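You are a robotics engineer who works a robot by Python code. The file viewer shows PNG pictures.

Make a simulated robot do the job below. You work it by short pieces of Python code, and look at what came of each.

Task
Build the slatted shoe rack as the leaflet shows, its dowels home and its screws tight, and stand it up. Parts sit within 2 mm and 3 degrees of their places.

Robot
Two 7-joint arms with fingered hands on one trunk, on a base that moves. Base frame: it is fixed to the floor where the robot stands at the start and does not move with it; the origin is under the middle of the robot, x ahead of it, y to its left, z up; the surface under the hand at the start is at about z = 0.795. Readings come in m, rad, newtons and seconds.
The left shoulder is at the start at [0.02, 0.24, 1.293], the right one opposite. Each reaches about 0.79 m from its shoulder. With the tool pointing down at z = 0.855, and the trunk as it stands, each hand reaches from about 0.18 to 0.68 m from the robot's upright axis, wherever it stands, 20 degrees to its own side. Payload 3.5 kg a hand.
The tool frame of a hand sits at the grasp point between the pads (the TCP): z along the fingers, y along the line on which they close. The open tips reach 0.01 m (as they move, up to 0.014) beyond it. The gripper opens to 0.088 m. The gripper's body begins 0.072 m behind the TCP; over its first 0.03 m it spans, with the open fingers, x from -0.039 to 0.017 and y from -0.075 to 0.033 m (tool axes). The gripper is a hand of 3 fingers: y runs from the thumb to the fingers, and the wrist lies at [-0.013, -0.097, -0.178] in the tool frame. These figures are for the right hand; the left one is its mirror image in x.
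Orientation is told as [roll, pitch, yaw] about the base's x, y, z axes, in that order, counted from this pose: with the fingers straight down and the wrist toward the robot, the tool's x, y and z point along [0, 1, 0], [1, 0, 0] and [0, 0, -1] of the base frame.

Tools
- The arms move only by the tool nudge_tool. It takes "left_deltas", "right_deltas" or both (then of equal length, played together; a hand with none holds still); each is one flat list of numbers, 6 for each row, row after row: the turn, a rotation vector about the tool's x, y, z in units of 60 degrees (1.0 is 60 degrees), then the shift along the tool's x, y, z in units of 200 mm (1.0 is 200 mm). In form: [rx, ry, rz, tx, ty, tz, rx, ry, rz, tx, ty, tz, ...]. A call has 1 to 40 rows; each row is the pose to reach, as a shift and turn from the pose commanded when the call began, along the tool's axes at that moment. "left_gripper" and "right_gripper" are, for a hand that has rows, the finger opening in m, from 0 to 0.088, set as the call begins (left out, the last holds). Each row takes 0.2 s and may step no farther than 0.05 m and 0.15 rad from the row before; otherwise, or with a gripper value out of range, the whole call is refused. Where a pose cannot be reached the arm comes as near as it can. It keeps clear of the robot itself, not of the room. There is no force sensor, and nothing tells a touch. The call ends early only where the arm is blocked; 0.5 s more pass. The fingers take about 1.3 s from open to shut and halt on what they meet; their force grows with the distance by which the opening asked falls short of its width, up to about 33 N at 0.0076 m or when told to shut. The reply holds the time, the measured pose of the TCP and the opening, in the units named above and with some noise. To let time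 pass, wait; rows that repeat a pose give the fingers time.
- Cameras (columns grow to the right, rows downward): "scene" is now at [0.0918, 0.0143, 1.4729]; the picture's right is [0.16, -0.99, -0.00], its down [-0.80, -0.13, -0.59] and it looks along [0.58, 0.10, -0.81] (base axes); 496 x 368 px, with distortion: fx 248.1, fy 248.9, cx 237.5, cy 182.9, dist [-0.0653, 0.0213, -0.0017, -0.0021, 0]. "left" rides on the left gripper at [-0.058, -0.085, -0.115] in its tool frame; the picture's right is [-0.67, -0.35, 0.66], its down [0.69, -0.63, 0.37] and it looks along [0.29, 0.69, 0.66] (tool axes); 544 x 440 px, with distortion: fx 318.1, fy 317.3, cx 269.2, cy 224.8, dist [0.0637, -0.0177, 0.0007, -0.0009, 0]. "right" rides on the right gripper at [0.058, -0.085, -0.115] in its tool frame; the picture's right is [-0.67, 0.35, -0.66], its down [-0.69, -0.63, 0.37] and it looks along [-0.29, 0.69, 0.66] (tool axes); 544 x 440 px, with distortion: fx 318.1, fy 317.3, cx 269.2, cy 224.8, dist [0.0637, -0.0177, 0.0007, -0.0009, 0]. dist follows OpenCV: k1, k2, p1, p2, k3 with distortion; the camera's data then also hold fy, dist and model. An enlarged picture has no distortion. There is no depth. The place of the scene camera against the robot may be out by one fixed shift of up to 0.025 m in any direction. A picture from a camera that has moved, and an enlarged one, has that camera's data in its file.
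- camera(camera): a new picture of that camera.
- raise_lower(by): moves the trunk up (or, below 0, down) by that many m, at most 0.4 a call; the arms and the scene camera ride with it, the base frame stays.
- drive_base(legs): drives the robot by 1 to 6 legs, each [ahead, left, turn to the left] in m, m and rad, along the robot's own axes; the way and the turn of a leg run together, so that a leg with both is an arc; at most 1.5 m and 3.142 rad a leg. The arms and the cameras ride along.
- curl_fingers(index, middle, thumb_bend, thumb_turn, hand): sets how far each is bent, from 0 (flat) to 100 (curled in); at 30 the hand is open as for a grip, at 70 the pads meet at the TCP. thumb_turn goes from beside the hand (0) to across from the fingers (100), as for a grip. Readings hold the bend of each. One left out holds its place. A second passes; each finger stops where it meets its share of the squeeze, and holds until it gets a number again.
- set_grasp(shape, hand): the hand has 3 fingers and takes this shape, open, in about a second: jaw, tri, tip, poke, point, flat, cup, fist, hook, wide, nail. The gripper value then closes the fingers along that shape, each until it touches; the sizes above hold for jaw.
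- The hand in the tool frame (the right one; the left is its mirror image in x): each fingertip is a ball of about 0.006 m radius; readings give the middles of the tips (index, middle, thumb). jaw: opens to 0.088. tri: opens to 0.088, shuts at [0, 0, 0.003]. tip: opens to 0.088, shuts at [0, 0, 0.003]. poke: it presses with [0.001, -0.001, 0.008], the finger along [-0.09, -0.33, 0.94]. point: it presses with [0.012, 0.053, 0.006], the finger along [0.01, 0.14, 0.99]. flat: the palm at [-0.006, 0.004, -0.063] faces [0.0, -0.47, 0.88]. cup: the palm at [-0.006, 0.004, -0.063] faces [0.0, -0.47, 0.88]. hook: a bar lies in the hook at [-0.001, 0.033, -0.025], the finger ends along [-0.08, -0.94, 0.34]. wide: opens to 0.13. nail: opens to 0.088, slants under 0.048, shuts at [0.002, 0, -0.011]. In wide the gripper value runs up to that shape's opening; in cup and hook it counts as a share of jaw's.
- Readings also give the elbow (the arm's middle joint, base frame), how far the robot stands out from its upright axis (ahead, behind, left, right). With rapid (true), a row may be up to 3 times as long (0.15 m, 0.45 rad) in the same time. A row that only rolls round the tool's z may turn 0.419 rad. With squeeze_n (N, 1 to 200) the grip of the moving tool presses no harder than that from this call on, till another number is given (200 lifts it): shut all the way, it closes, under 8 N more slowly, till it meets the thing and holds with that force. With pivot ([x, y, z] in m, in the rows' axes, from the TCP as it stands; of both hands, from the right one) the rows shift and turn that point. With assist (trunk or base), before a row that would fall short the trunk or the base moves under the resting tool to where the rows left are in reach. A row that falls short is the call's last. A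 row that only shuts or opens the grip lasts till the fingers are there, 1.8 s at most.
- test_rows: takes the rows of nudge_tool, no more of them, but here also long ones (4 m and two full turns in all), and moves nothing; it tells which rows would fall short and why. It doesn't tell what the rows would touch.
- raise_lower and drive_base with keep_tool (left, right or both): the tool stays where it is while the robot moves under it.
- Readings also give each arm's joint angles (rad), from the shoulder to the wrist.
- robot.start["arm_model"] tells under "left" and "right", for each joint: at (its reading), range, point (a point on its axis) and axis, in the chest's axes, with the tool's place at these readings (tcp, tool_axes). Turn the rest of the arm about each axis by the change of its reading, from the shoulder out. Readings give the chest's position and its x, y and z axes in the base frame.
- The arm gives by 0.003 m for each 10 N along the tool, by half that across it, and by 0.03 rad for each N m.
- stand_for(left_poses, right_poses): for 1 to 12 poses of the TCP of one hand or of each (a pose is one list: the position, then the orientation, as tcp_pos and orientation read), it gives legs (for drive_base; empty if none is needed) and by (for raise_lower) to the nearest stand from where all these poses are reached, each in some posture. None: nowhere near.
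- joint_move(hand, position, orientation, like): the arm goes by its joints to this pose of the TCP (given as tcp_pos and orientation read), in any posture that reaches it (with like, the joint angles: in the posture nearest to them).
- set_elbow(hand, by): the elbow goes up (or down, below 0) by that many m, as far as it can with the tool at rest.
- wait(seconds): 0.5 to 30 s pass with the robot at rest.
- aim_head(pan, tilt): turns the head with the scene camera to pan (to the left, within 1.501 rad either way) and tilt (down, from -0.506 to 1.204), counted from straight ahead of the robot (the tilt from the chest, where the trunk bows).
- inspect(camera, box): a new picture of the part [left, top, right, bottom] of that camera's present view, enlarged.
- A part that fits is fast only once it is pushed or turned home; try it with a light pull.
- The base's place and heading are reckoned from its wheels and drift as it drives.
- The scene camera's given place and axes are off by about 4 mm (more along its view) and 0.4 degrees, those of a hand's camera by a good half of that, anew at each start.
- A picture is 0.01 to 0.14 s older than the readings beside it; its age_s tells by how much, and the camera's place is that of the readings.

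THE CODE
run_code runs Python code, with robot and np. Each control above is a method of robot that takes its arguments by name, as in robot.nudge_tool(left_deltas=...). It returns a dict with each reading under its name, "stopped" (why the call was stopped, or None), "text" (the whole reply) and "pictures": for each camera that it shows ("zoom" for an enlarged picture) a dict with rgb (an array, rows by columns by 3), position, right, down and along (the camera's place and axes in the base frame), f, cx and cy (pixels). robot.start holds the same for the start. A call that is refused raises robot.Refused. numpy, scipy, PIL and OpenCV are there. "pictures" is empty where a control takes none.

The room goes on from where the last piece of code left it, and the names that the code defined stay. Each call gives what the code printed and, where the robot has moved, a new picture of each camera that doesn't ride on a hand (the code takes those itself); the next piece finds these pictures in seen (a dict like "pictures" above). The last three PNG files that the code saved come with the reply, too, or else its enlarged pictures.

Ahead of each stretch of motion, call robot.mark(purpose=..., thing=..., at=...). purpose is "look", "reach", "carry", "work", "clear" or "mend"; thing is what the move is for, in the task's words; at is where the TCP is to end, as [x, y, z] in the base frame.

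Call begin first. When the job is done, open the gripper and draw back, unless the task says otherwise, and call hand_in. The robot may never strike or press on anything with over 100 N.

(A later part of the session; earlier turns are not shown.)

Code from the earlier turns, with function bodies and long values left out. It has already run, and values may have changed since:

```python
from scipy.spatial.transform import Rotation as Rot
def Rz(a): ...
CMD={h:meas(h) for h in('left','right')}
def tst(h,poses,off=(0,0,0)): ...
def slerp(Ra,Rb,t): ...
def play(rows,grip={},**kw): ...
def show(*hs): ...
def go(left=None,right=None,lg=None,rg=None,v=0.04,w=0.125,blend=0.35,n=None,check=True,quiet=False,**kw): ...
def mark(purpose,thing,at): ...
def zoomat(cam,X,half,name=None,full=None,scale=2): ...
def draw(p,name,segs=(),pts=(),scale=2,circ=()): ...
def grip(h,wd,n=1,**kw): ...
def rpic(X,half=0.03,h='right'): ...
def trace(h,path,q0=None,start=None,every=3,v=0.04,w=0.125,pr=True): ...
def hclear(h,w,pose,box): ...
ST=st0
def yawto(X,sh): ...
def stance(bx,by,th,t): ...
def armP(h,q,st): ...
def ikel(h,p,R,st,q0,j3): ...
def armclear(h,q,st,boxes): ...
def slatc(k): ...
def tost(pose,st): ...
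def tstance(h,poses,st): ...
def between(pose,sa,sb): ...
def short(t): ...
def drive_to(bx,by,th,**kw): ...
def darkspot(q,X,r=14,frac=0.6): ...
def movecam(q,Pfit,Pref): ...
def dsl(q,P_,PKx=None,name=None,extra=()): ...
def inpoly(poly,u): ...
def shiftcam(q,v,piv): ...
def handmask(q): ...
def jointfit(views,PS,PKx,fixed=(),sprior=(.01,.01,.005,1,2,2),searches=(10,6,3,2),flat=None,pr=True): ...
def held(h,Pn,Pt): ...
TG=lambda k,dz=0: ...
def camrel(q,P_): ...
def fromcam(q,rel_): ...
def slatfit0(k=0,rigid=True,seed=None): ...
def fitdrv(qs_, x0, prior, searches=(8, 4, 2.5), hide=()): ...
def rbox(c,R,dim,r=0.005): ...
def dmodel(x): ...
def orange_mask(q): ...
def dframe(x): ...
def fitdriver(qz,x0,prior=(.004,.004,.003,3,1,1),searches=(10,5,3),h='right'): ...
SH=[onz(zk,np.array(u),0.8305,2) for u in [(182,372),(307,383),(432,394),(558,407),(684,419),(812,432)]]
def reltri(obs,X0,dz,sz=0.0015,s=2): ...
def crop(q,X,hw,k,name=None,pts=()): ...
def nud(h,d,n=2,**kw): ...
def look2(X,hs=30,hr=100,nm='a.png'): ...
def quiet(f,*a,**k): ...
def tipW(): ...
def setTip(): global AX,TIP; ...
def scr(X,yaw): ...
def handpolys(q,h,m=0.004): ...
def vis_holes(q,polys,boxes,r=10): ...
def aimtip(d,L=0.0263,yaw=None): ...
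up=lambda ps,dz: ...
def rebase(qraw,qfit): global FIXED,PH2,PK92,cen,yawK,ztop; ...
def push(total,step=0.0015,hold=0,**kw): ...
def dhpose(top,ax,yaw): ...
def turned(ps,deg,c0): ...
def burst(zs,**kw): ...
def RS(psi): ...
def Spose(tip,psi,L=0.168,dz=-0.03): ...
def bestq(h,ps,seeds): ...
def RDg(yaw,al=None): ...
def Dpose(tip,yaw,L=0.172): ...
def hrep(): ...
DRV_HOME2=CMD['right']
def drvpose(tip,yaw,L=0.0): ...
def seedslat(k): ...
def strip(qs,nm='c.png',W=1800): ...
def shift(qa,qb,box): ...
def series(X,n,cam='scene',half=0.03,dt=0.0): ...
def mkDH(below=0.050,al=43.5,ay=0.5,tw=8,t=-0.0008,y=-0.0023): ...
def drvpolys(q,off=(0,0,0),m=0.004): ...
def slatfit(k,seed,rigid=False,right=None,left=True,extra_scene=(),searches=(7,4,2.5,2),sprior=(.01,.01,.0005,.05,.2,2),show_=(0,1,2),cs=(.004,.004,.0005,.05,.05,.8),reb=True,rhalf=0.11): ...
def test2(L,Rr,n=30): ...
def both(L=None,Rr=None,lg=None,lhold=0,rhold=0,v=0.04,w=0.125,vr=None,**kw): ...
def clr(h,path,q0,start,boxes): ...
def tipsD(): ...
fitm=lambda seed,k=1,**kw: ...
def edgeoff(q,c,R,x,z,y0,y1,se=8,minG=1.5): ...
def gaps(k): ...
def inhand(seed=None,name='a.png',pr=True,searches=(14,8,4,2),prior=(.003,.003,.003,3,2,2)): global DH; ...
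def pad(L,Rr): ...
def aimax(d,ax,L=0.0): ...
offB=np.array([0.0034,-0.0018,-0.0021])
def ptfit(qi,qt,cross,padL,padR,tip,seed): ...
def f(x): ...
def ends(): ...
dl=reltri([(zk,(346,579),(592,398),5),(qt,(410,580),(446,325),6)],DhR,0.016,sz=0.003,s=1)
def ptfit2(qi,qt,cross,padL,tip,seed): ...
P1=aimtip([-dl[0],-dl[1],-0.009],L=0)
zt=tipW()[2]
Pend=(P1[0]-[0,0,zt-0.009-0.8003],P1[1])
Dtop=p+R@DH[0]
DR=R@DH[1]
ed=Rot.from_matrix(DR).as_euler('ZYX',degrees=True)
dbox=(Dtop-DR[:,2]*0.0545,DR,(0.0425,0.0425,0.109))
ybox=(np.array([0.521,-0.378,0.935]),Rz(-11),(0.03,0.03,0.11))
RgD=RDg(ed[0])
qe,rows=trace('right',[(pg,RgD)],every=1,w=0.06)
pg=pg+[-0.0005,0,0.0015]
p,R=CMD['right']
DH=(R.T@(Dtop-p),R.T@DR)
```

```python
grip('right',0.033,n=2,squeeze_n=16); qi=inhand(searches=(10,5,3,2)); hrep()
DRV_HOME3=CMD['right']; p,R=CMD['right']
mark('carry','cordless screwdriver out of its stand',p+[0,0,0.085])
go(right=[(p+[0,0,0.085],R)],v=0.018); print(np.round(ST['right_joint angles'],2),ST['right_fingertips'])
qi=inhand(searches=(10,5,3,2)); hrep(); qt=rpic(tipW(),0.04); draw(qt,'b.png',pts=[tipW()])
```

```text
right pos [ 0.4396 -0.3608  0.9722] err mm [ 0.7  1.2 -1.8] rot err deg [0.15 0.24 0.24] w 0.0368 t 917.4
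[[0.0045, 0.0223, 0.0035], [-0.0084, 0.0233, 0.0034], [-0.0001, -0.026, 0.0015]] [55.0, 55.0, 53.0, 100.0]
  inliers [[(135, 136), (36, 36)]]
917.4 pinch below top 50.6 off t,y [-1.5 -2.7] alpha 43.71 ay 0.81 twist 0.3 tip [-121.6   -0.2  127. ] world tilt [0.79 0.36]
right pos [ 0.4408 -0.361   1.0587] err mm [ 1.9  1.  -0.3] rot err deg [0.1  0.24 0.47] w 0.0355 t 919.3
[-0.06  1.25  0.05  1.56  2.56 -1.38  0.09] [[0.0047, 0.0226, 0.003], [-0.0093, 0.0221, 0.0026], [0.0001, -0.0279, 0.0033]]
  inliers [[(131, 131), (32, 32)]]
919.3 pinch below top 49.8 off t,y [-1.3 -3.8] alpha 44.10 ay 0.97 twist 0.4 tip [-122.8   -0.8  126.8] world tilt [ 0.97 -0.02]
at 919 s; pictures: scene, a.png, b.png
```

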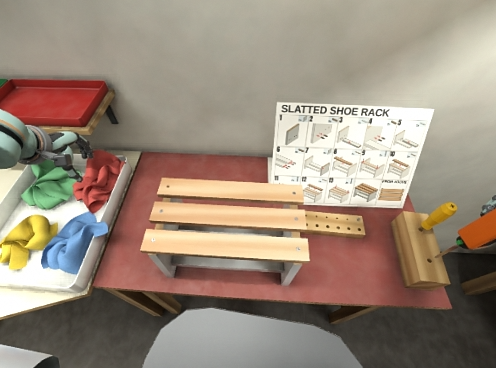

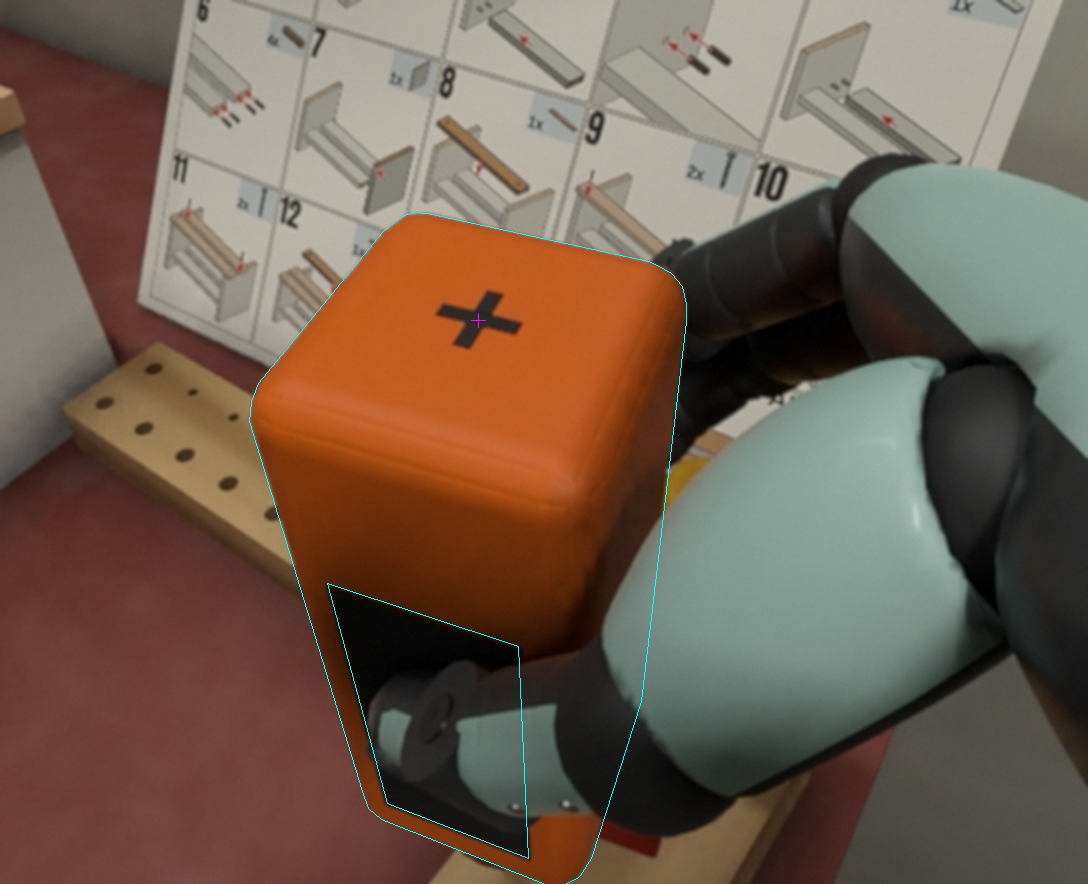

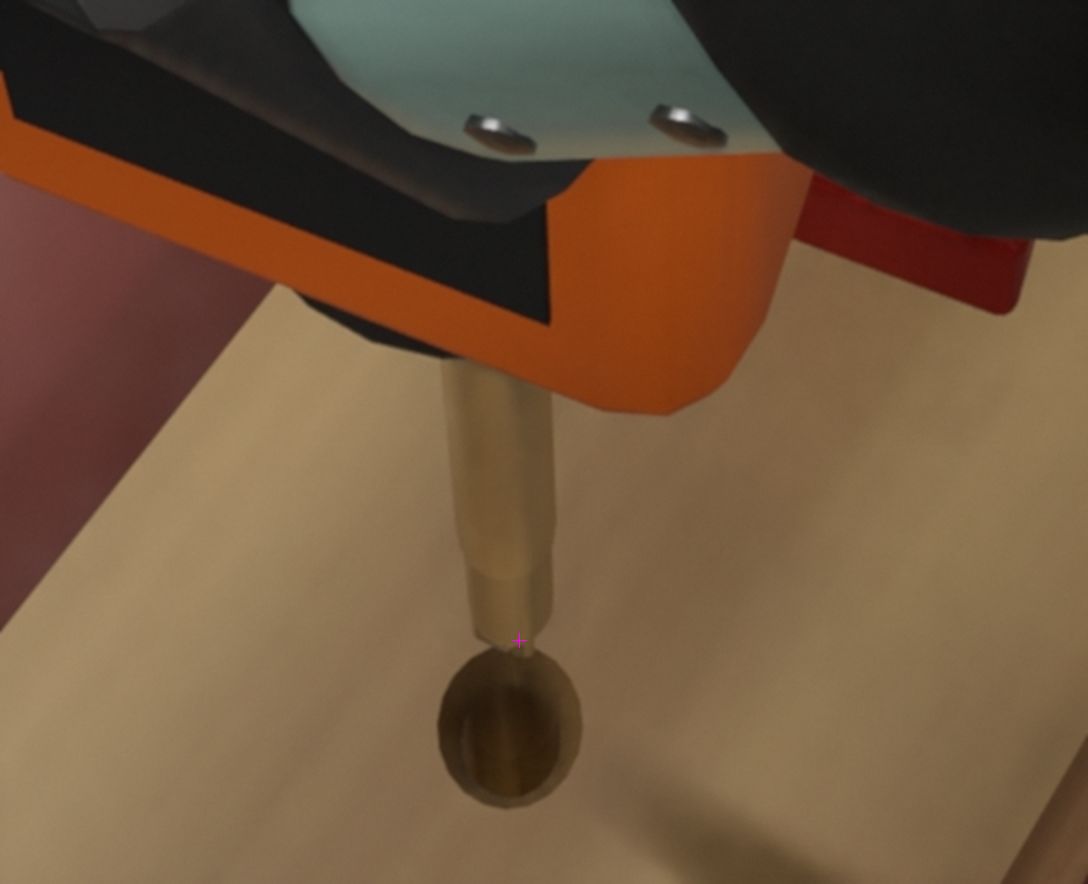

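```python
path=[drvpose([0.462,-0.30,0.897],9),drvpose([0.545,-0.245,0.885],17),drvpose(SH[5]+offB+[0,0,0.009],20)]
qe,rows=trace('right',path,every=2,v=0.03); t_=tst('right',rows+[up(rows[-1],-0.012)]); print(t_); cl=min(hclear('right',0.036,ps,ybox) for ps in rows); print(cl)
assert 'every row' in t_ and cl[0]>15
mark('reach','screw 6 (bit over its head)',path[-1][0])
go(right=path,v=0.028); print(ST['right_fingertips'])
qi=inhand(searches=(10,5,3,2)); hrep(); zk,qt=look2(SH[5]+[0,0,0.003],nm='c.png')
```

```text
0 [ 0.443 -0.353  1.061] [-0.05  1.25  0.04  1.58  2.54 -1.35  0.11] elbow [ 0.09 -0.4   1.2 ] 
2 [ 0.462 -0.311  1.07 ] [ 0.04  1.25 -0.05  1.68  2.47 -1.3   0.2 ] elbow [ 0.1  -0.41  1.2 ] 
4 [ 0.505 -0.273  1.068] [ 0.27  1.18 -0.23  1.64  2.4  -1.32  0.26] elbow [ 0.16 -0.4   1.18] 
6 [ 0.552 -0.245  1.054] [ 0.48  1.04 -0.37  1.49  2.35 -1.39  0.26] elbow [ 0.21 -0.38  1.17] 
8 [ 0.58  -0.239  1.02 ] [ 0.57  0.91 -0.43  1.29  2.33 -1.45  0.16] elbow [ 0.25 -0.36  1.15] 
9 [ 0.585 -0.238  1.014] [ 0.59  0.89 -0.44  1.25  2.33 -1.46  0.14] elbow [ 0.26 -0.36  1.15] 
max joint step 0.13
every row is in reach
(69, 10)
right pos [ 0.5858 -0.2386  1.0145] err mm [ 0.8 -0.2  0.6] rot err deg [0.08 0.16 0.16] w 0.035 t 922.3
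[[0.0047, 0.0226, 0.003], [-0.01, 0.0226, 0.0027], [-0.0008, -0.0283, 0.0024]]
  inliers [[(122, 123), (30, 30)]]
922.3 pinch below top 49.3 off t,y [-1.7 -3.9] alpha 44.00 ay 1.12 twist 0.4 tip [-123.2   -0.5  127.2] world tilt [0.11 0.15]
split 900
at 922 s; pictures: scene, a.png, c.png
```

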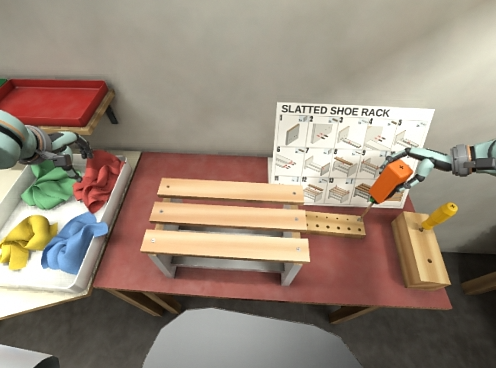

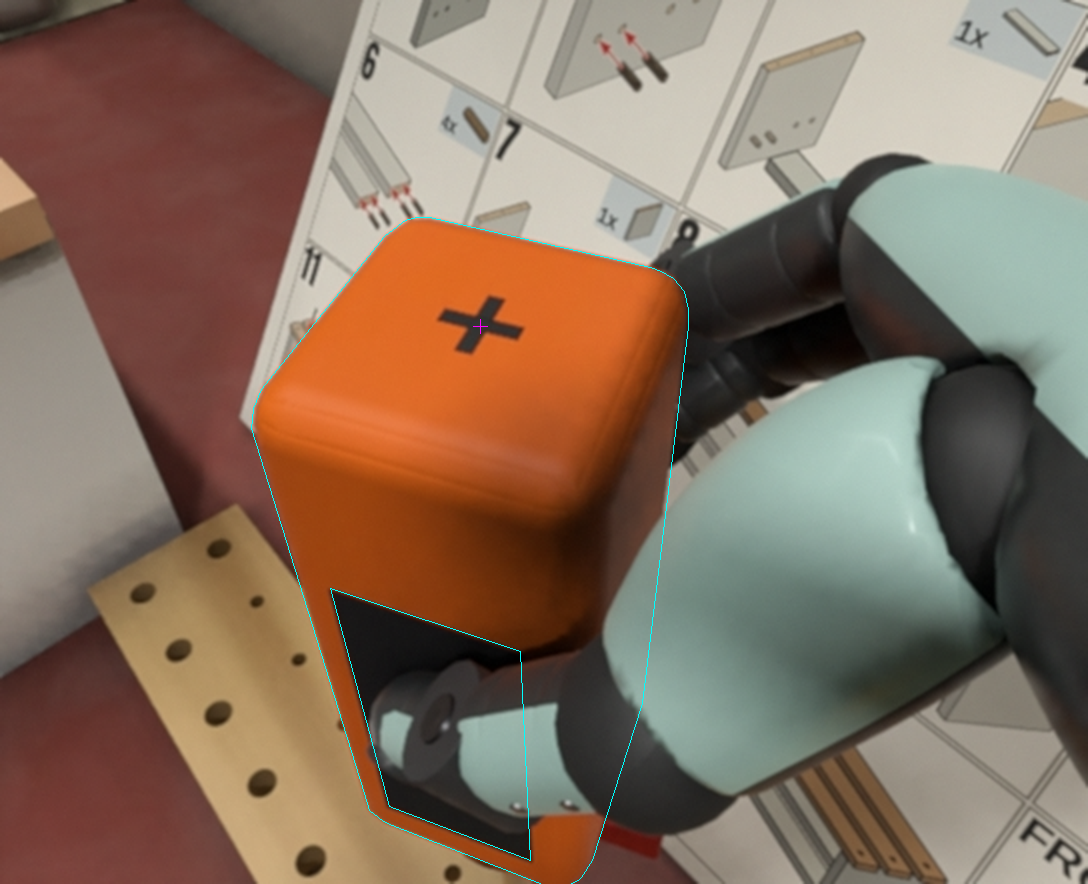

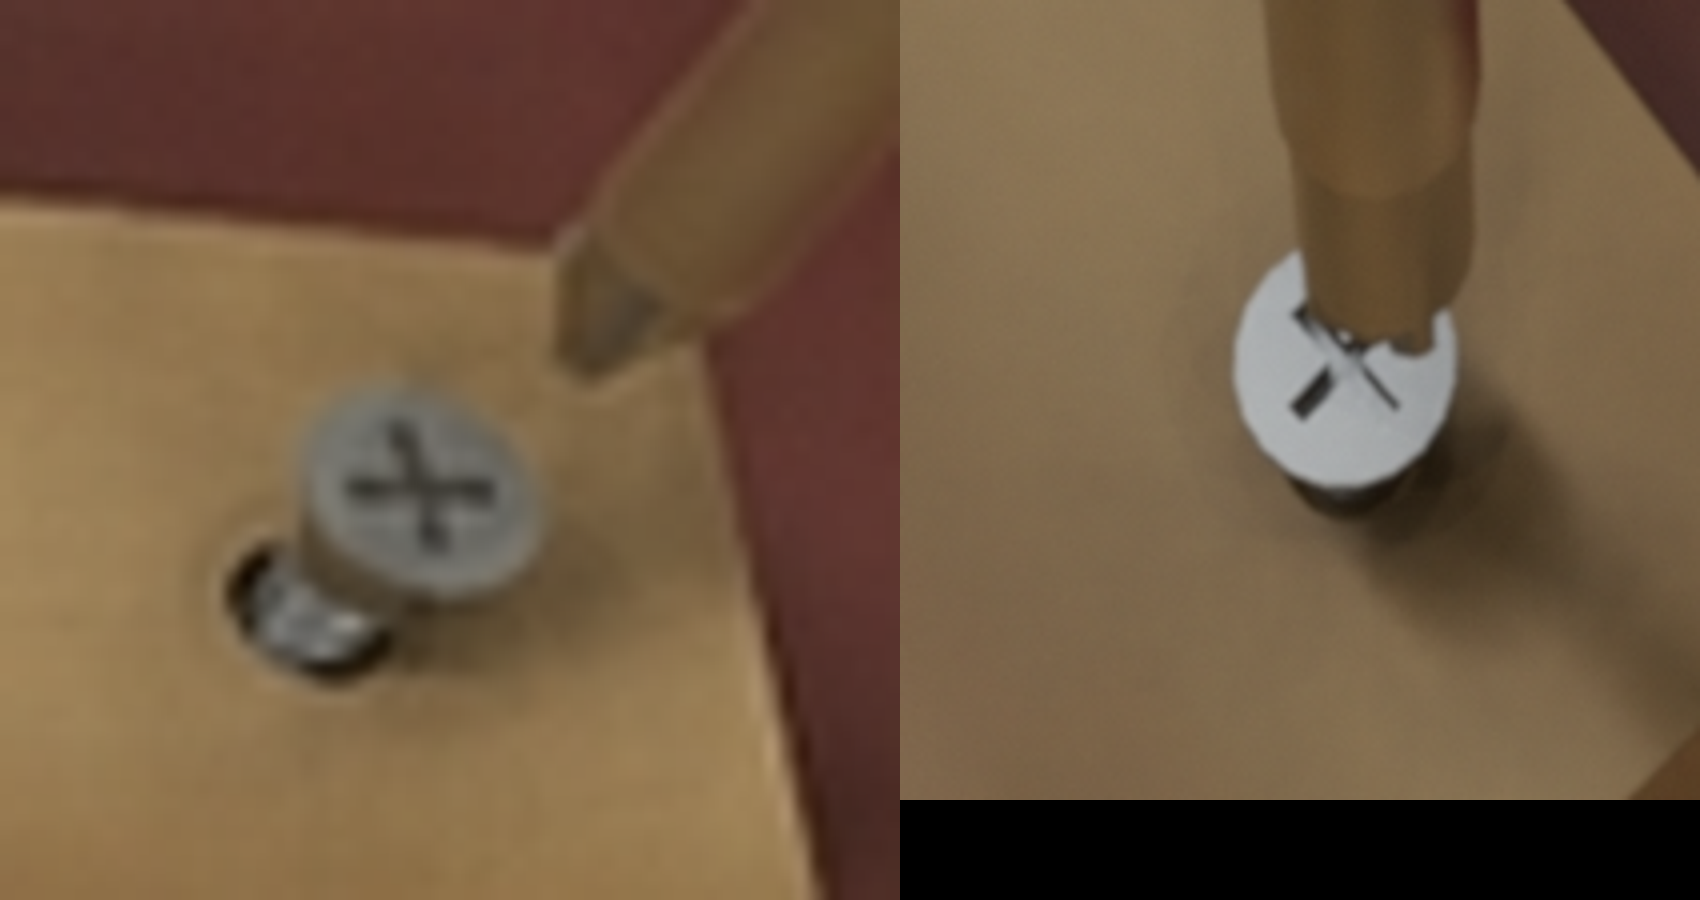

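```python
d=reltri([(zk,(420,488),(582,362),8),(qt,(445,363),(484,318),6)],SH[5],0.009,0.003,s=1)
p0,R0s=CMD['right']; p0=p0-d
mark('reach','screw 6 (bit into its cross)',p0-[0,0,0.003])
burst([-5,-2.2])
zk,qt=look2(SH[5]+[0,0,0.002],nm='c.png')
```

```text
delta mm [ 0.16 -1.95  8.71] res [-0.2 -0.4 -0.1  0.3 -0.1]
right pos [ 0.5845 -0.236   1.0076] err mm [-0.4  0.5  0.2] rot err deg [0.08 0.16 0.16] w 0.0352 t 923.2
[[0.0039, 0.0218, 0.0026], [-0.0091, 0.0221, 0.0035], [-0.0001, -0.0278, 0.0031]]
split 900
at 923 s; pictures: scene, c.png
```

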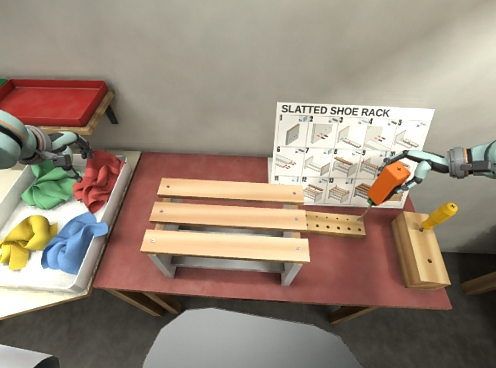

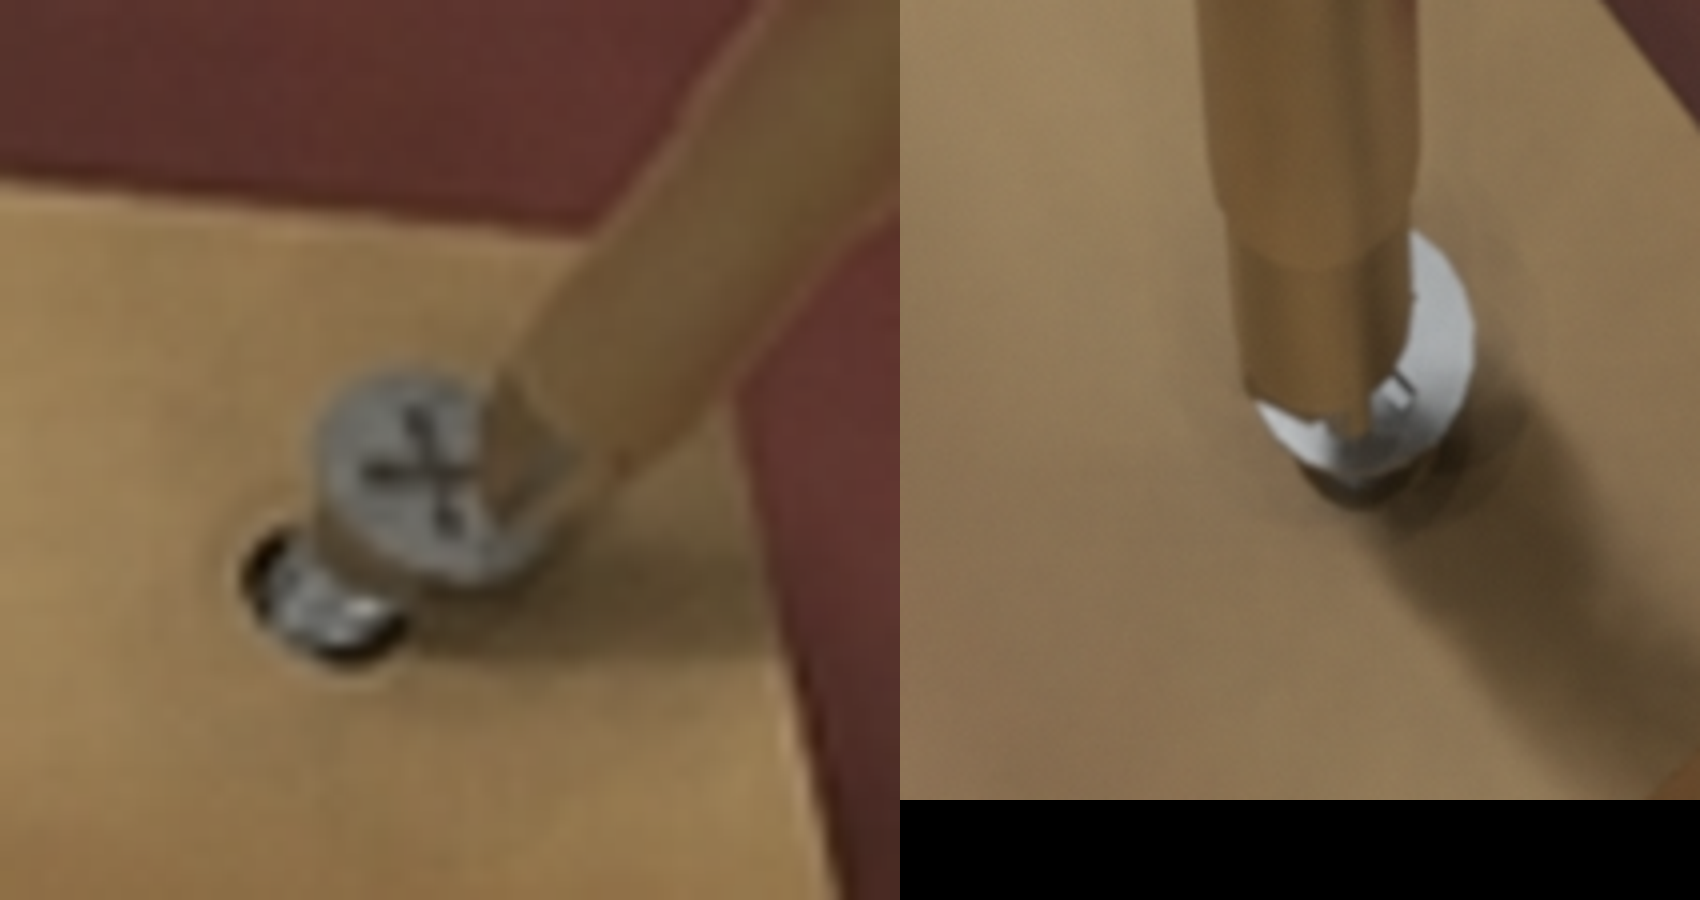

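```python
d=reltri([(zk,(433,472),(508,508),8),(qt,(462,345),(425,398),6)],SH[5],0.002,0.002,s=1)
p0,R0s=CMD['right']; p0=p0-d
burst([-2.2,-1.8])
zk,qt=look2(SH[5]+[0,0,0.002],nm='c.png')
```

```text
delta mm [-2.54 -0.63  2.42] res [-0.2 -0.4 -0.1  0.3  0.2]
right pos [ 0.5878 -0.2362  1.0072] err mm [ 0.4 -0.3  0.4] rot err deg [0.08 0.16 0.16] w 0.0352 t 923.7
[[0.0039, 0.0218, 0.0026], [-0.0091, 0.0221, 0.0035], [-0.0001, -0.0278, 0.0031]]
split 900
at 924 s; pictures: scene, c.png
```

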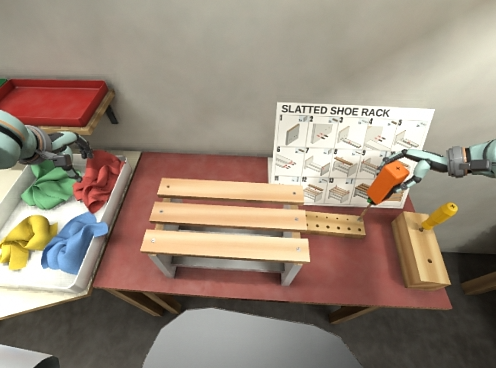

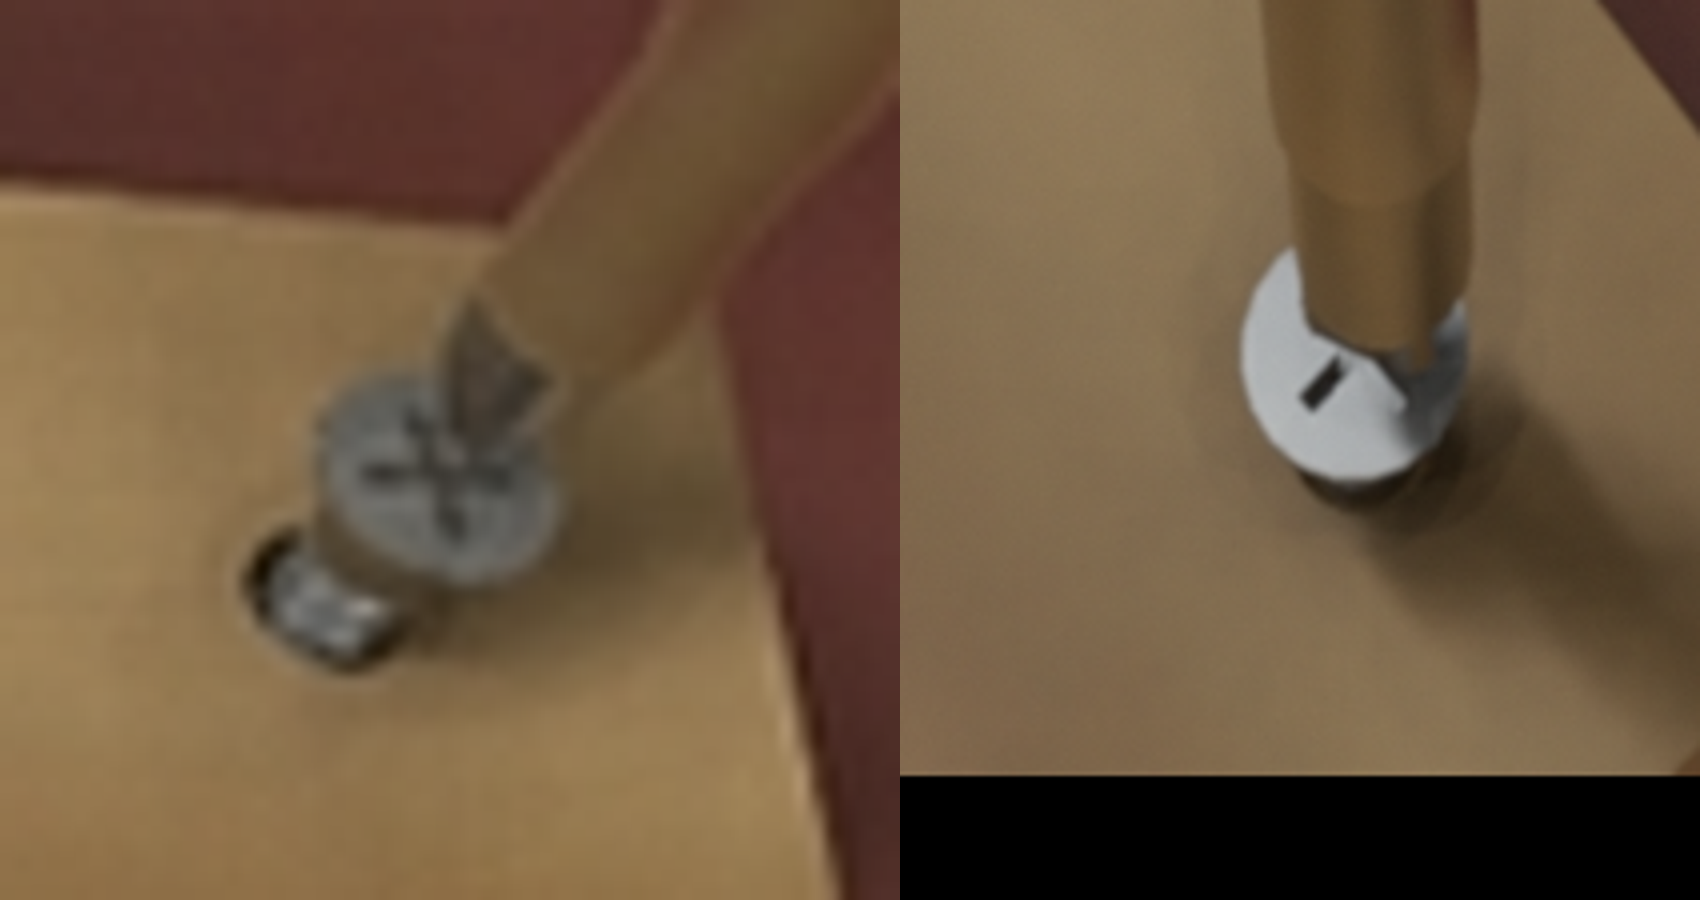

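```python
d=reltri([(zk,(437,473),(478,440),8),(qt,(455,353),(485,335),6)],SH[5],0.002,0.002,s=1)
p0,R0s=CMD['right']; p0=p0-d
burst([-0.8,1.5,2.9])
zk,qt=look2(SH[5]+[0,0,0.002],nm='c.png')
```

```text
delta mm [ 0.62 -0.81  1.7 ] res [-0.4 -1.  -0.3  0.7 -0.2]
right pos [ 0.5884 -0.2349  1.0039] err mm [1.6 0.2 1.7] rot err deg [0.06 0.03 0.17] w 0.0355 t 924.6
[[0.005, 0.0208, 0.0032], [-0.0091, 0.0221, 0.0035], [0.0009, -0.0284, 0.0022]]
split 900
at 925 s; pictures: scene, c.png
```

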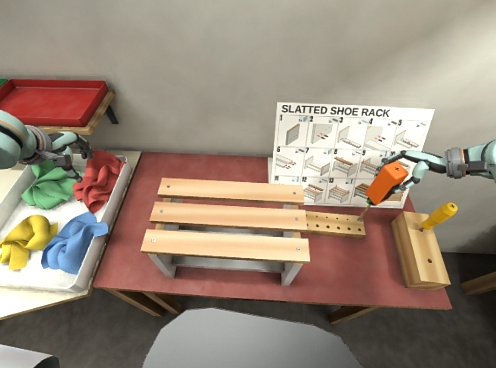

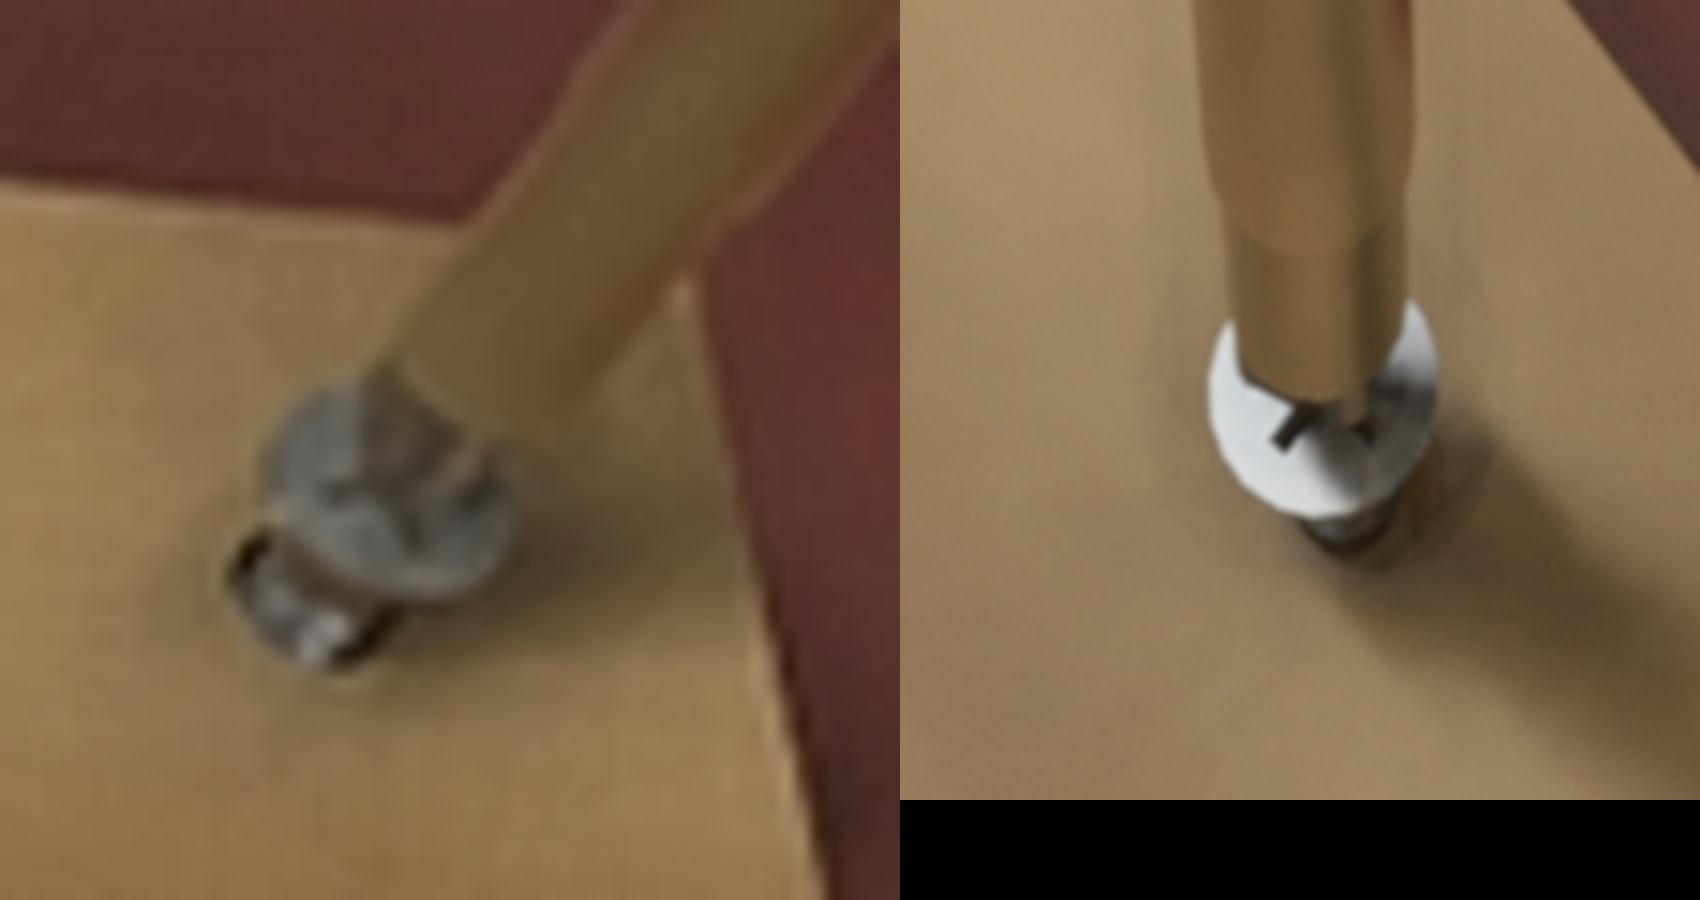

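```python
mark('carry','screw 6 (lift it out of the block on the bit)',p0+[0,0,0.036])
p0=p0+[0.0004,-0.0002,0]
burst([3.6,0.5,-7,-16,-26,-36])
zk,qt=look2(SH[5]+[0,0,0.018],hs=60,hr=200,nm='b.png'); qi=inhand(searches=(10,5,3,2)); hrep()
```

```text
right pos [ 0.5874 -0.2361  1.0416] err mm [ 0.2 -0.8  0.5] rot err deg [-0.1   0.15  0.17] w 0.0357 t 926.3
[[0.005, 0.0208, 0.0032], [-0.0092, 0.0223, 0.003], [0.0002, -0.0281, 0.0026]]
split 960
  inliers [[(122, 124), (31, 31)]]
926.3 pinch below top 49.6 off t,y [-1.5 -4.1] alpha 44.81 ay 0.92 twist 0.0 tip [-124.7   -1.3  125.3] world tilt [ 0.2  -0.68]
at 926 s; pictures: scene, b.png, a.png
```

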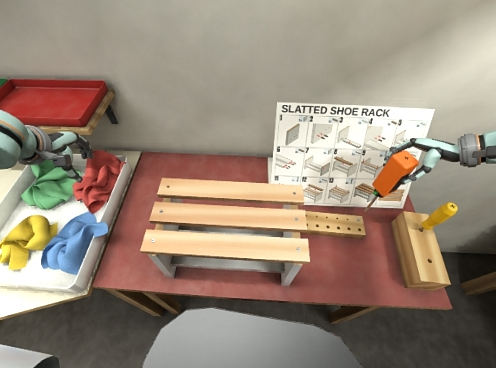

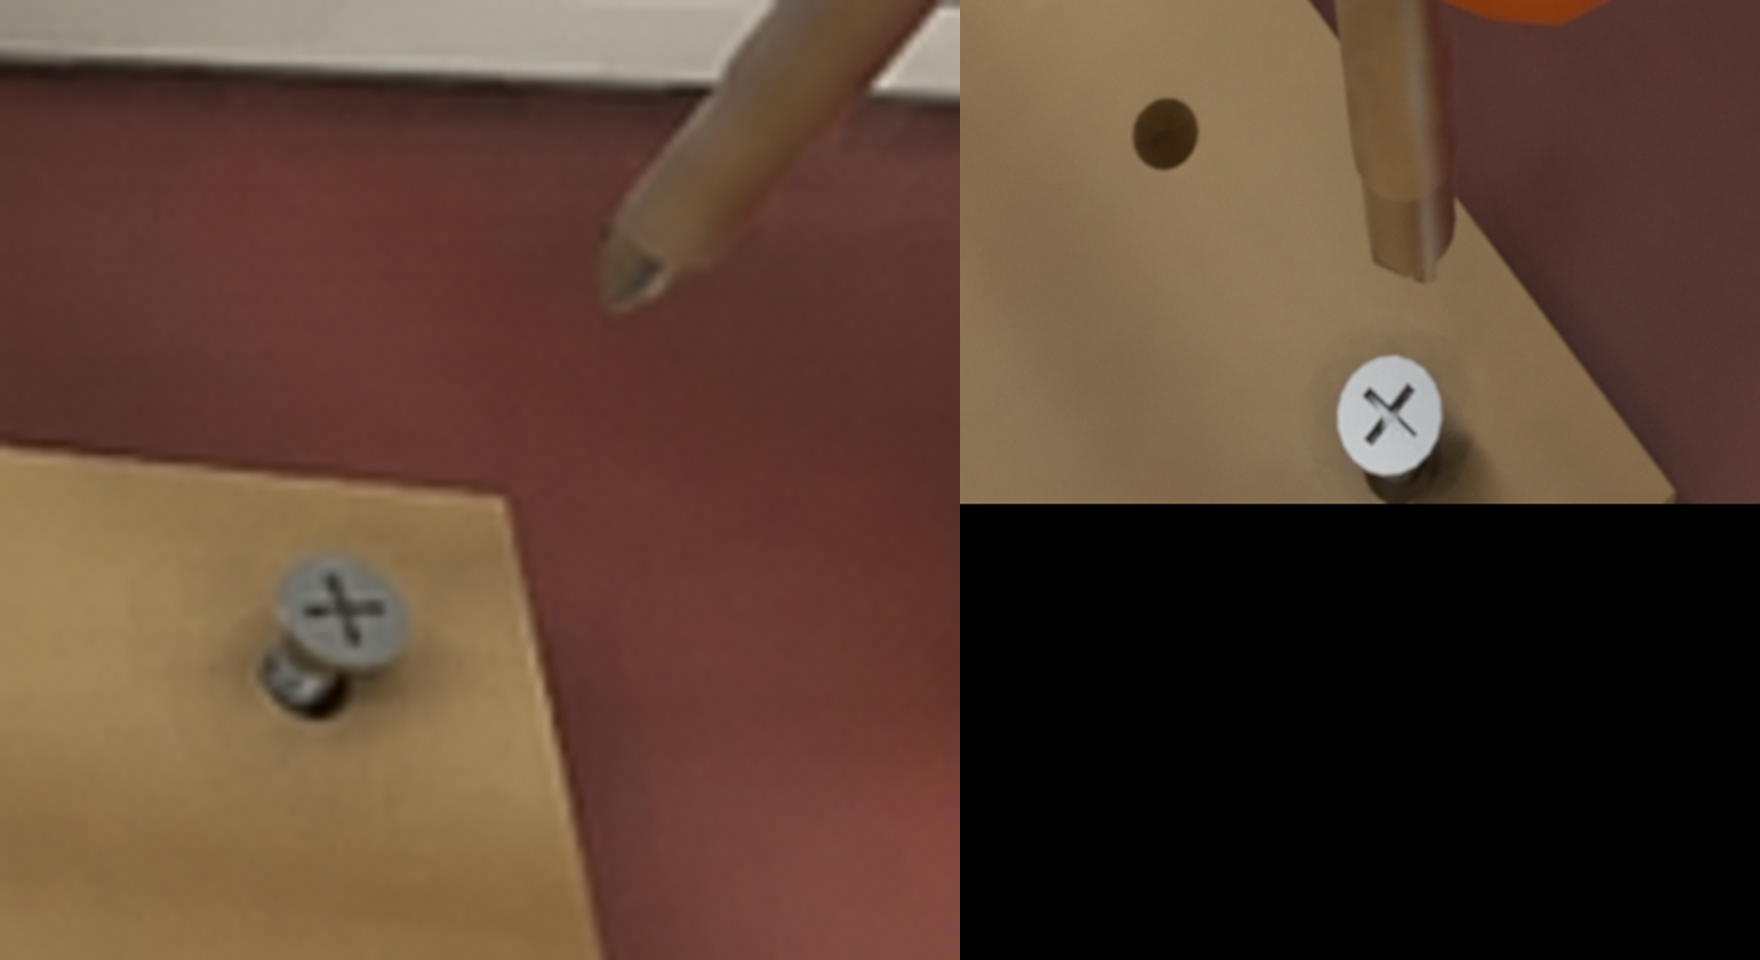

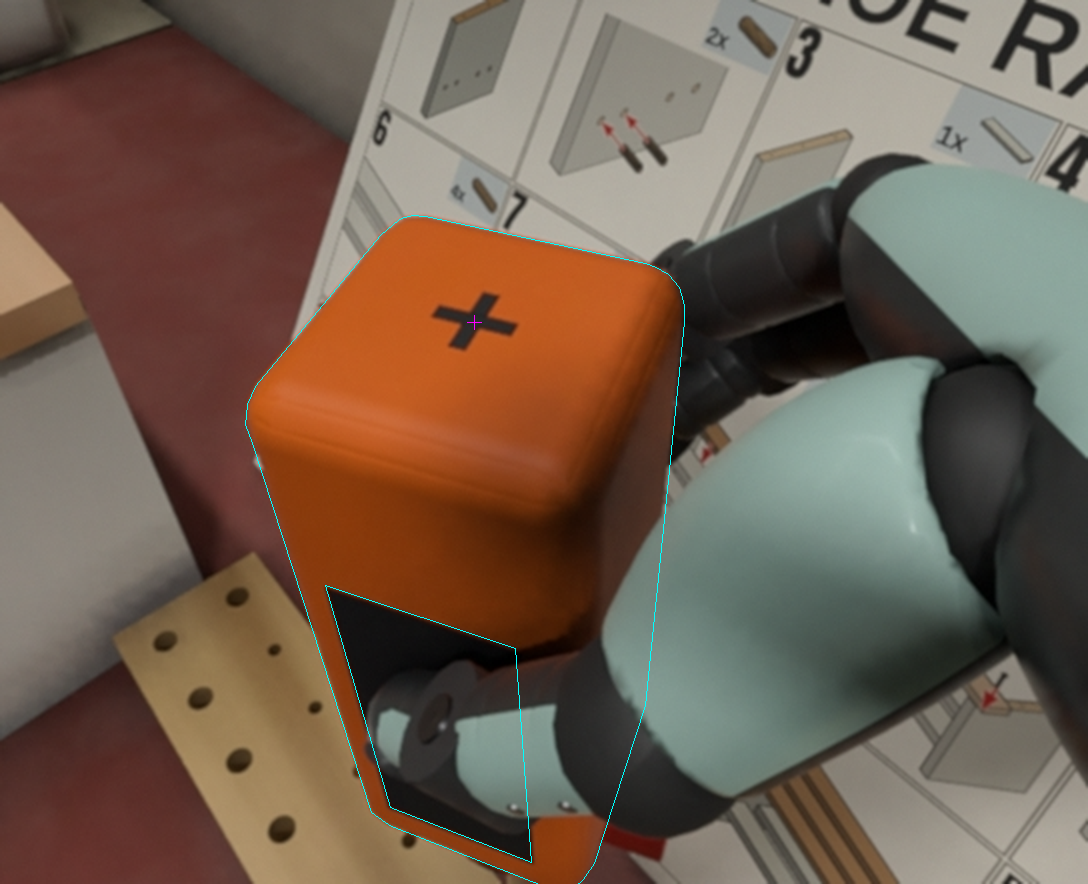

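```python
d=reltri([(zk,(343,611),(617,300),5),(qt,(429,413),(456,265),4)],SH[5],0.036,0.003,s=1)
p0,R0s=CMD['right']; p0=p0-np.array([d[0],d[1],0.0362])
mark('mend','screw 6 (bit back into its cross)',p0-[0,0,0.004])
burst([-25,-12,-4,-2.0])
zk,qt=look2(SH[5]+[0,0,0.002],nm='c.png')
```

```text
delta mm [ 1.4  -2.44 36.99] res [ 0.2  0.5  0.2 -0.3  0.3]
right pos [ 0.5849 -0.2331  1.0067] err mm [-0.9 -0.3 -0.2] rot err deg [0.04 0.09 0.22] w 0.0356 t 927.4
[[0.0038, 0.0227, 0.0028], [-0.0092, 0.0223, 0.003], [0.0002, -0.0281, 0.0026]]
split 900
at 927 s; pictures: scene, c.png
```

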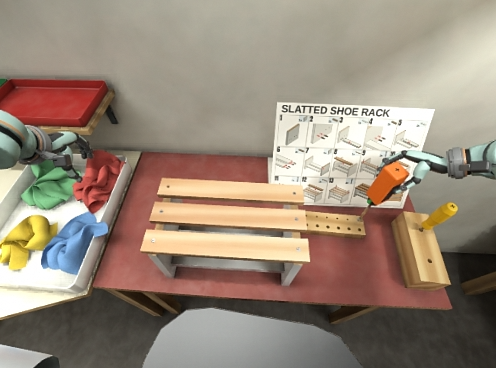

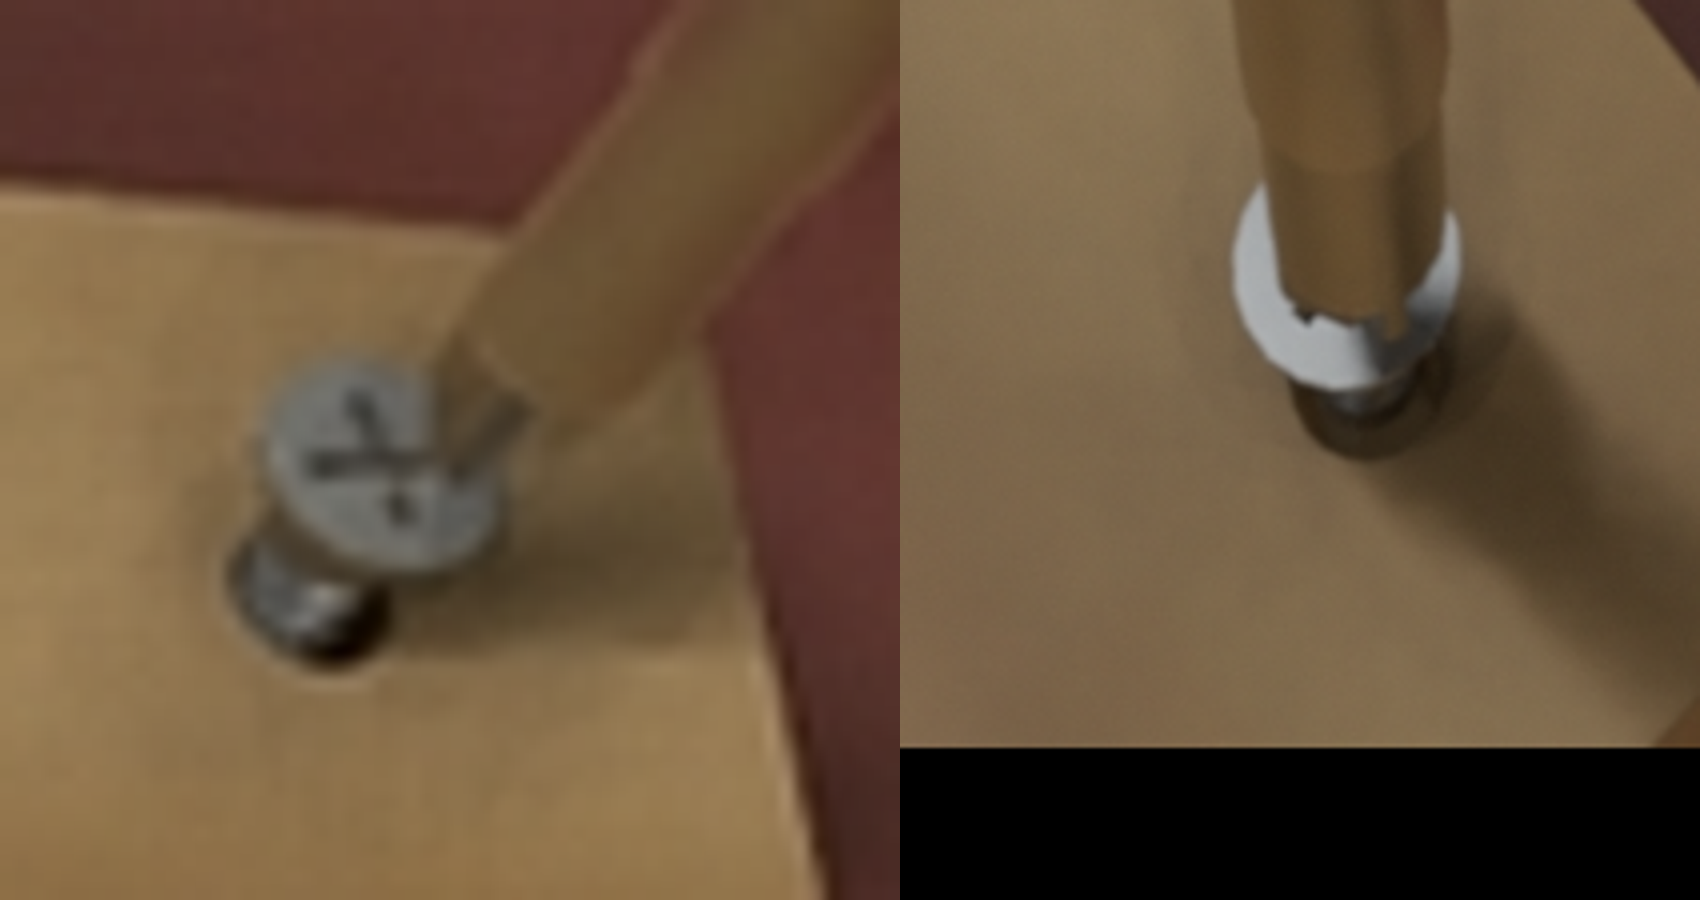

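```python
d=reltri([(zk,(383,462),(455,468),8),(qt,(446,270),(465,302),6)],SH[5],0.002,0.002,s=1)
lean=reltri([(zk,(310,595),(383,462),8),(qt,(465,378),(446,270),6)],SH[5]-[0,0,0.006],0.006,0.002,s=1)
p0,R0s=CMD['right']; p0=p0-d; sh=-np.r_[lean[:2],0]*0.5
play({'right':[(p0+[0,0,0.0015],R0s),(p0-[0,0,0.0008],R0s),(p0-[0,0,0.0028]+sh*0.5,R0s),(p0-[0,0,0.004]+sh,R0s)]}); show('right'); print(ST['right_fingertips'])
zk,qt=look2(SH[5]+[0,0,0.002],nm='c.png')
```

```text
delta mm [-0.75 -1.48  1.48] res [-0.4 -1.1 -0.3  0.7 -0.3]
delta mm [0.37 0.93 8.77] res [-0.1  0.4  0.2 -0.1  1.4]
right pos [ 0.5884 -0.2298  1.0027] err mm [2.1 2.  1.3] rot err deg [0.02 0.14 0.28] w 0.0361 t 928.7
[[0.0054, 0.0219, 0.0038], [-0.0092, 0.0223, 0.003], [0.002, -0.0285, 0.0033]]
split 900
at 929 s; pictures: scene, c.png
```

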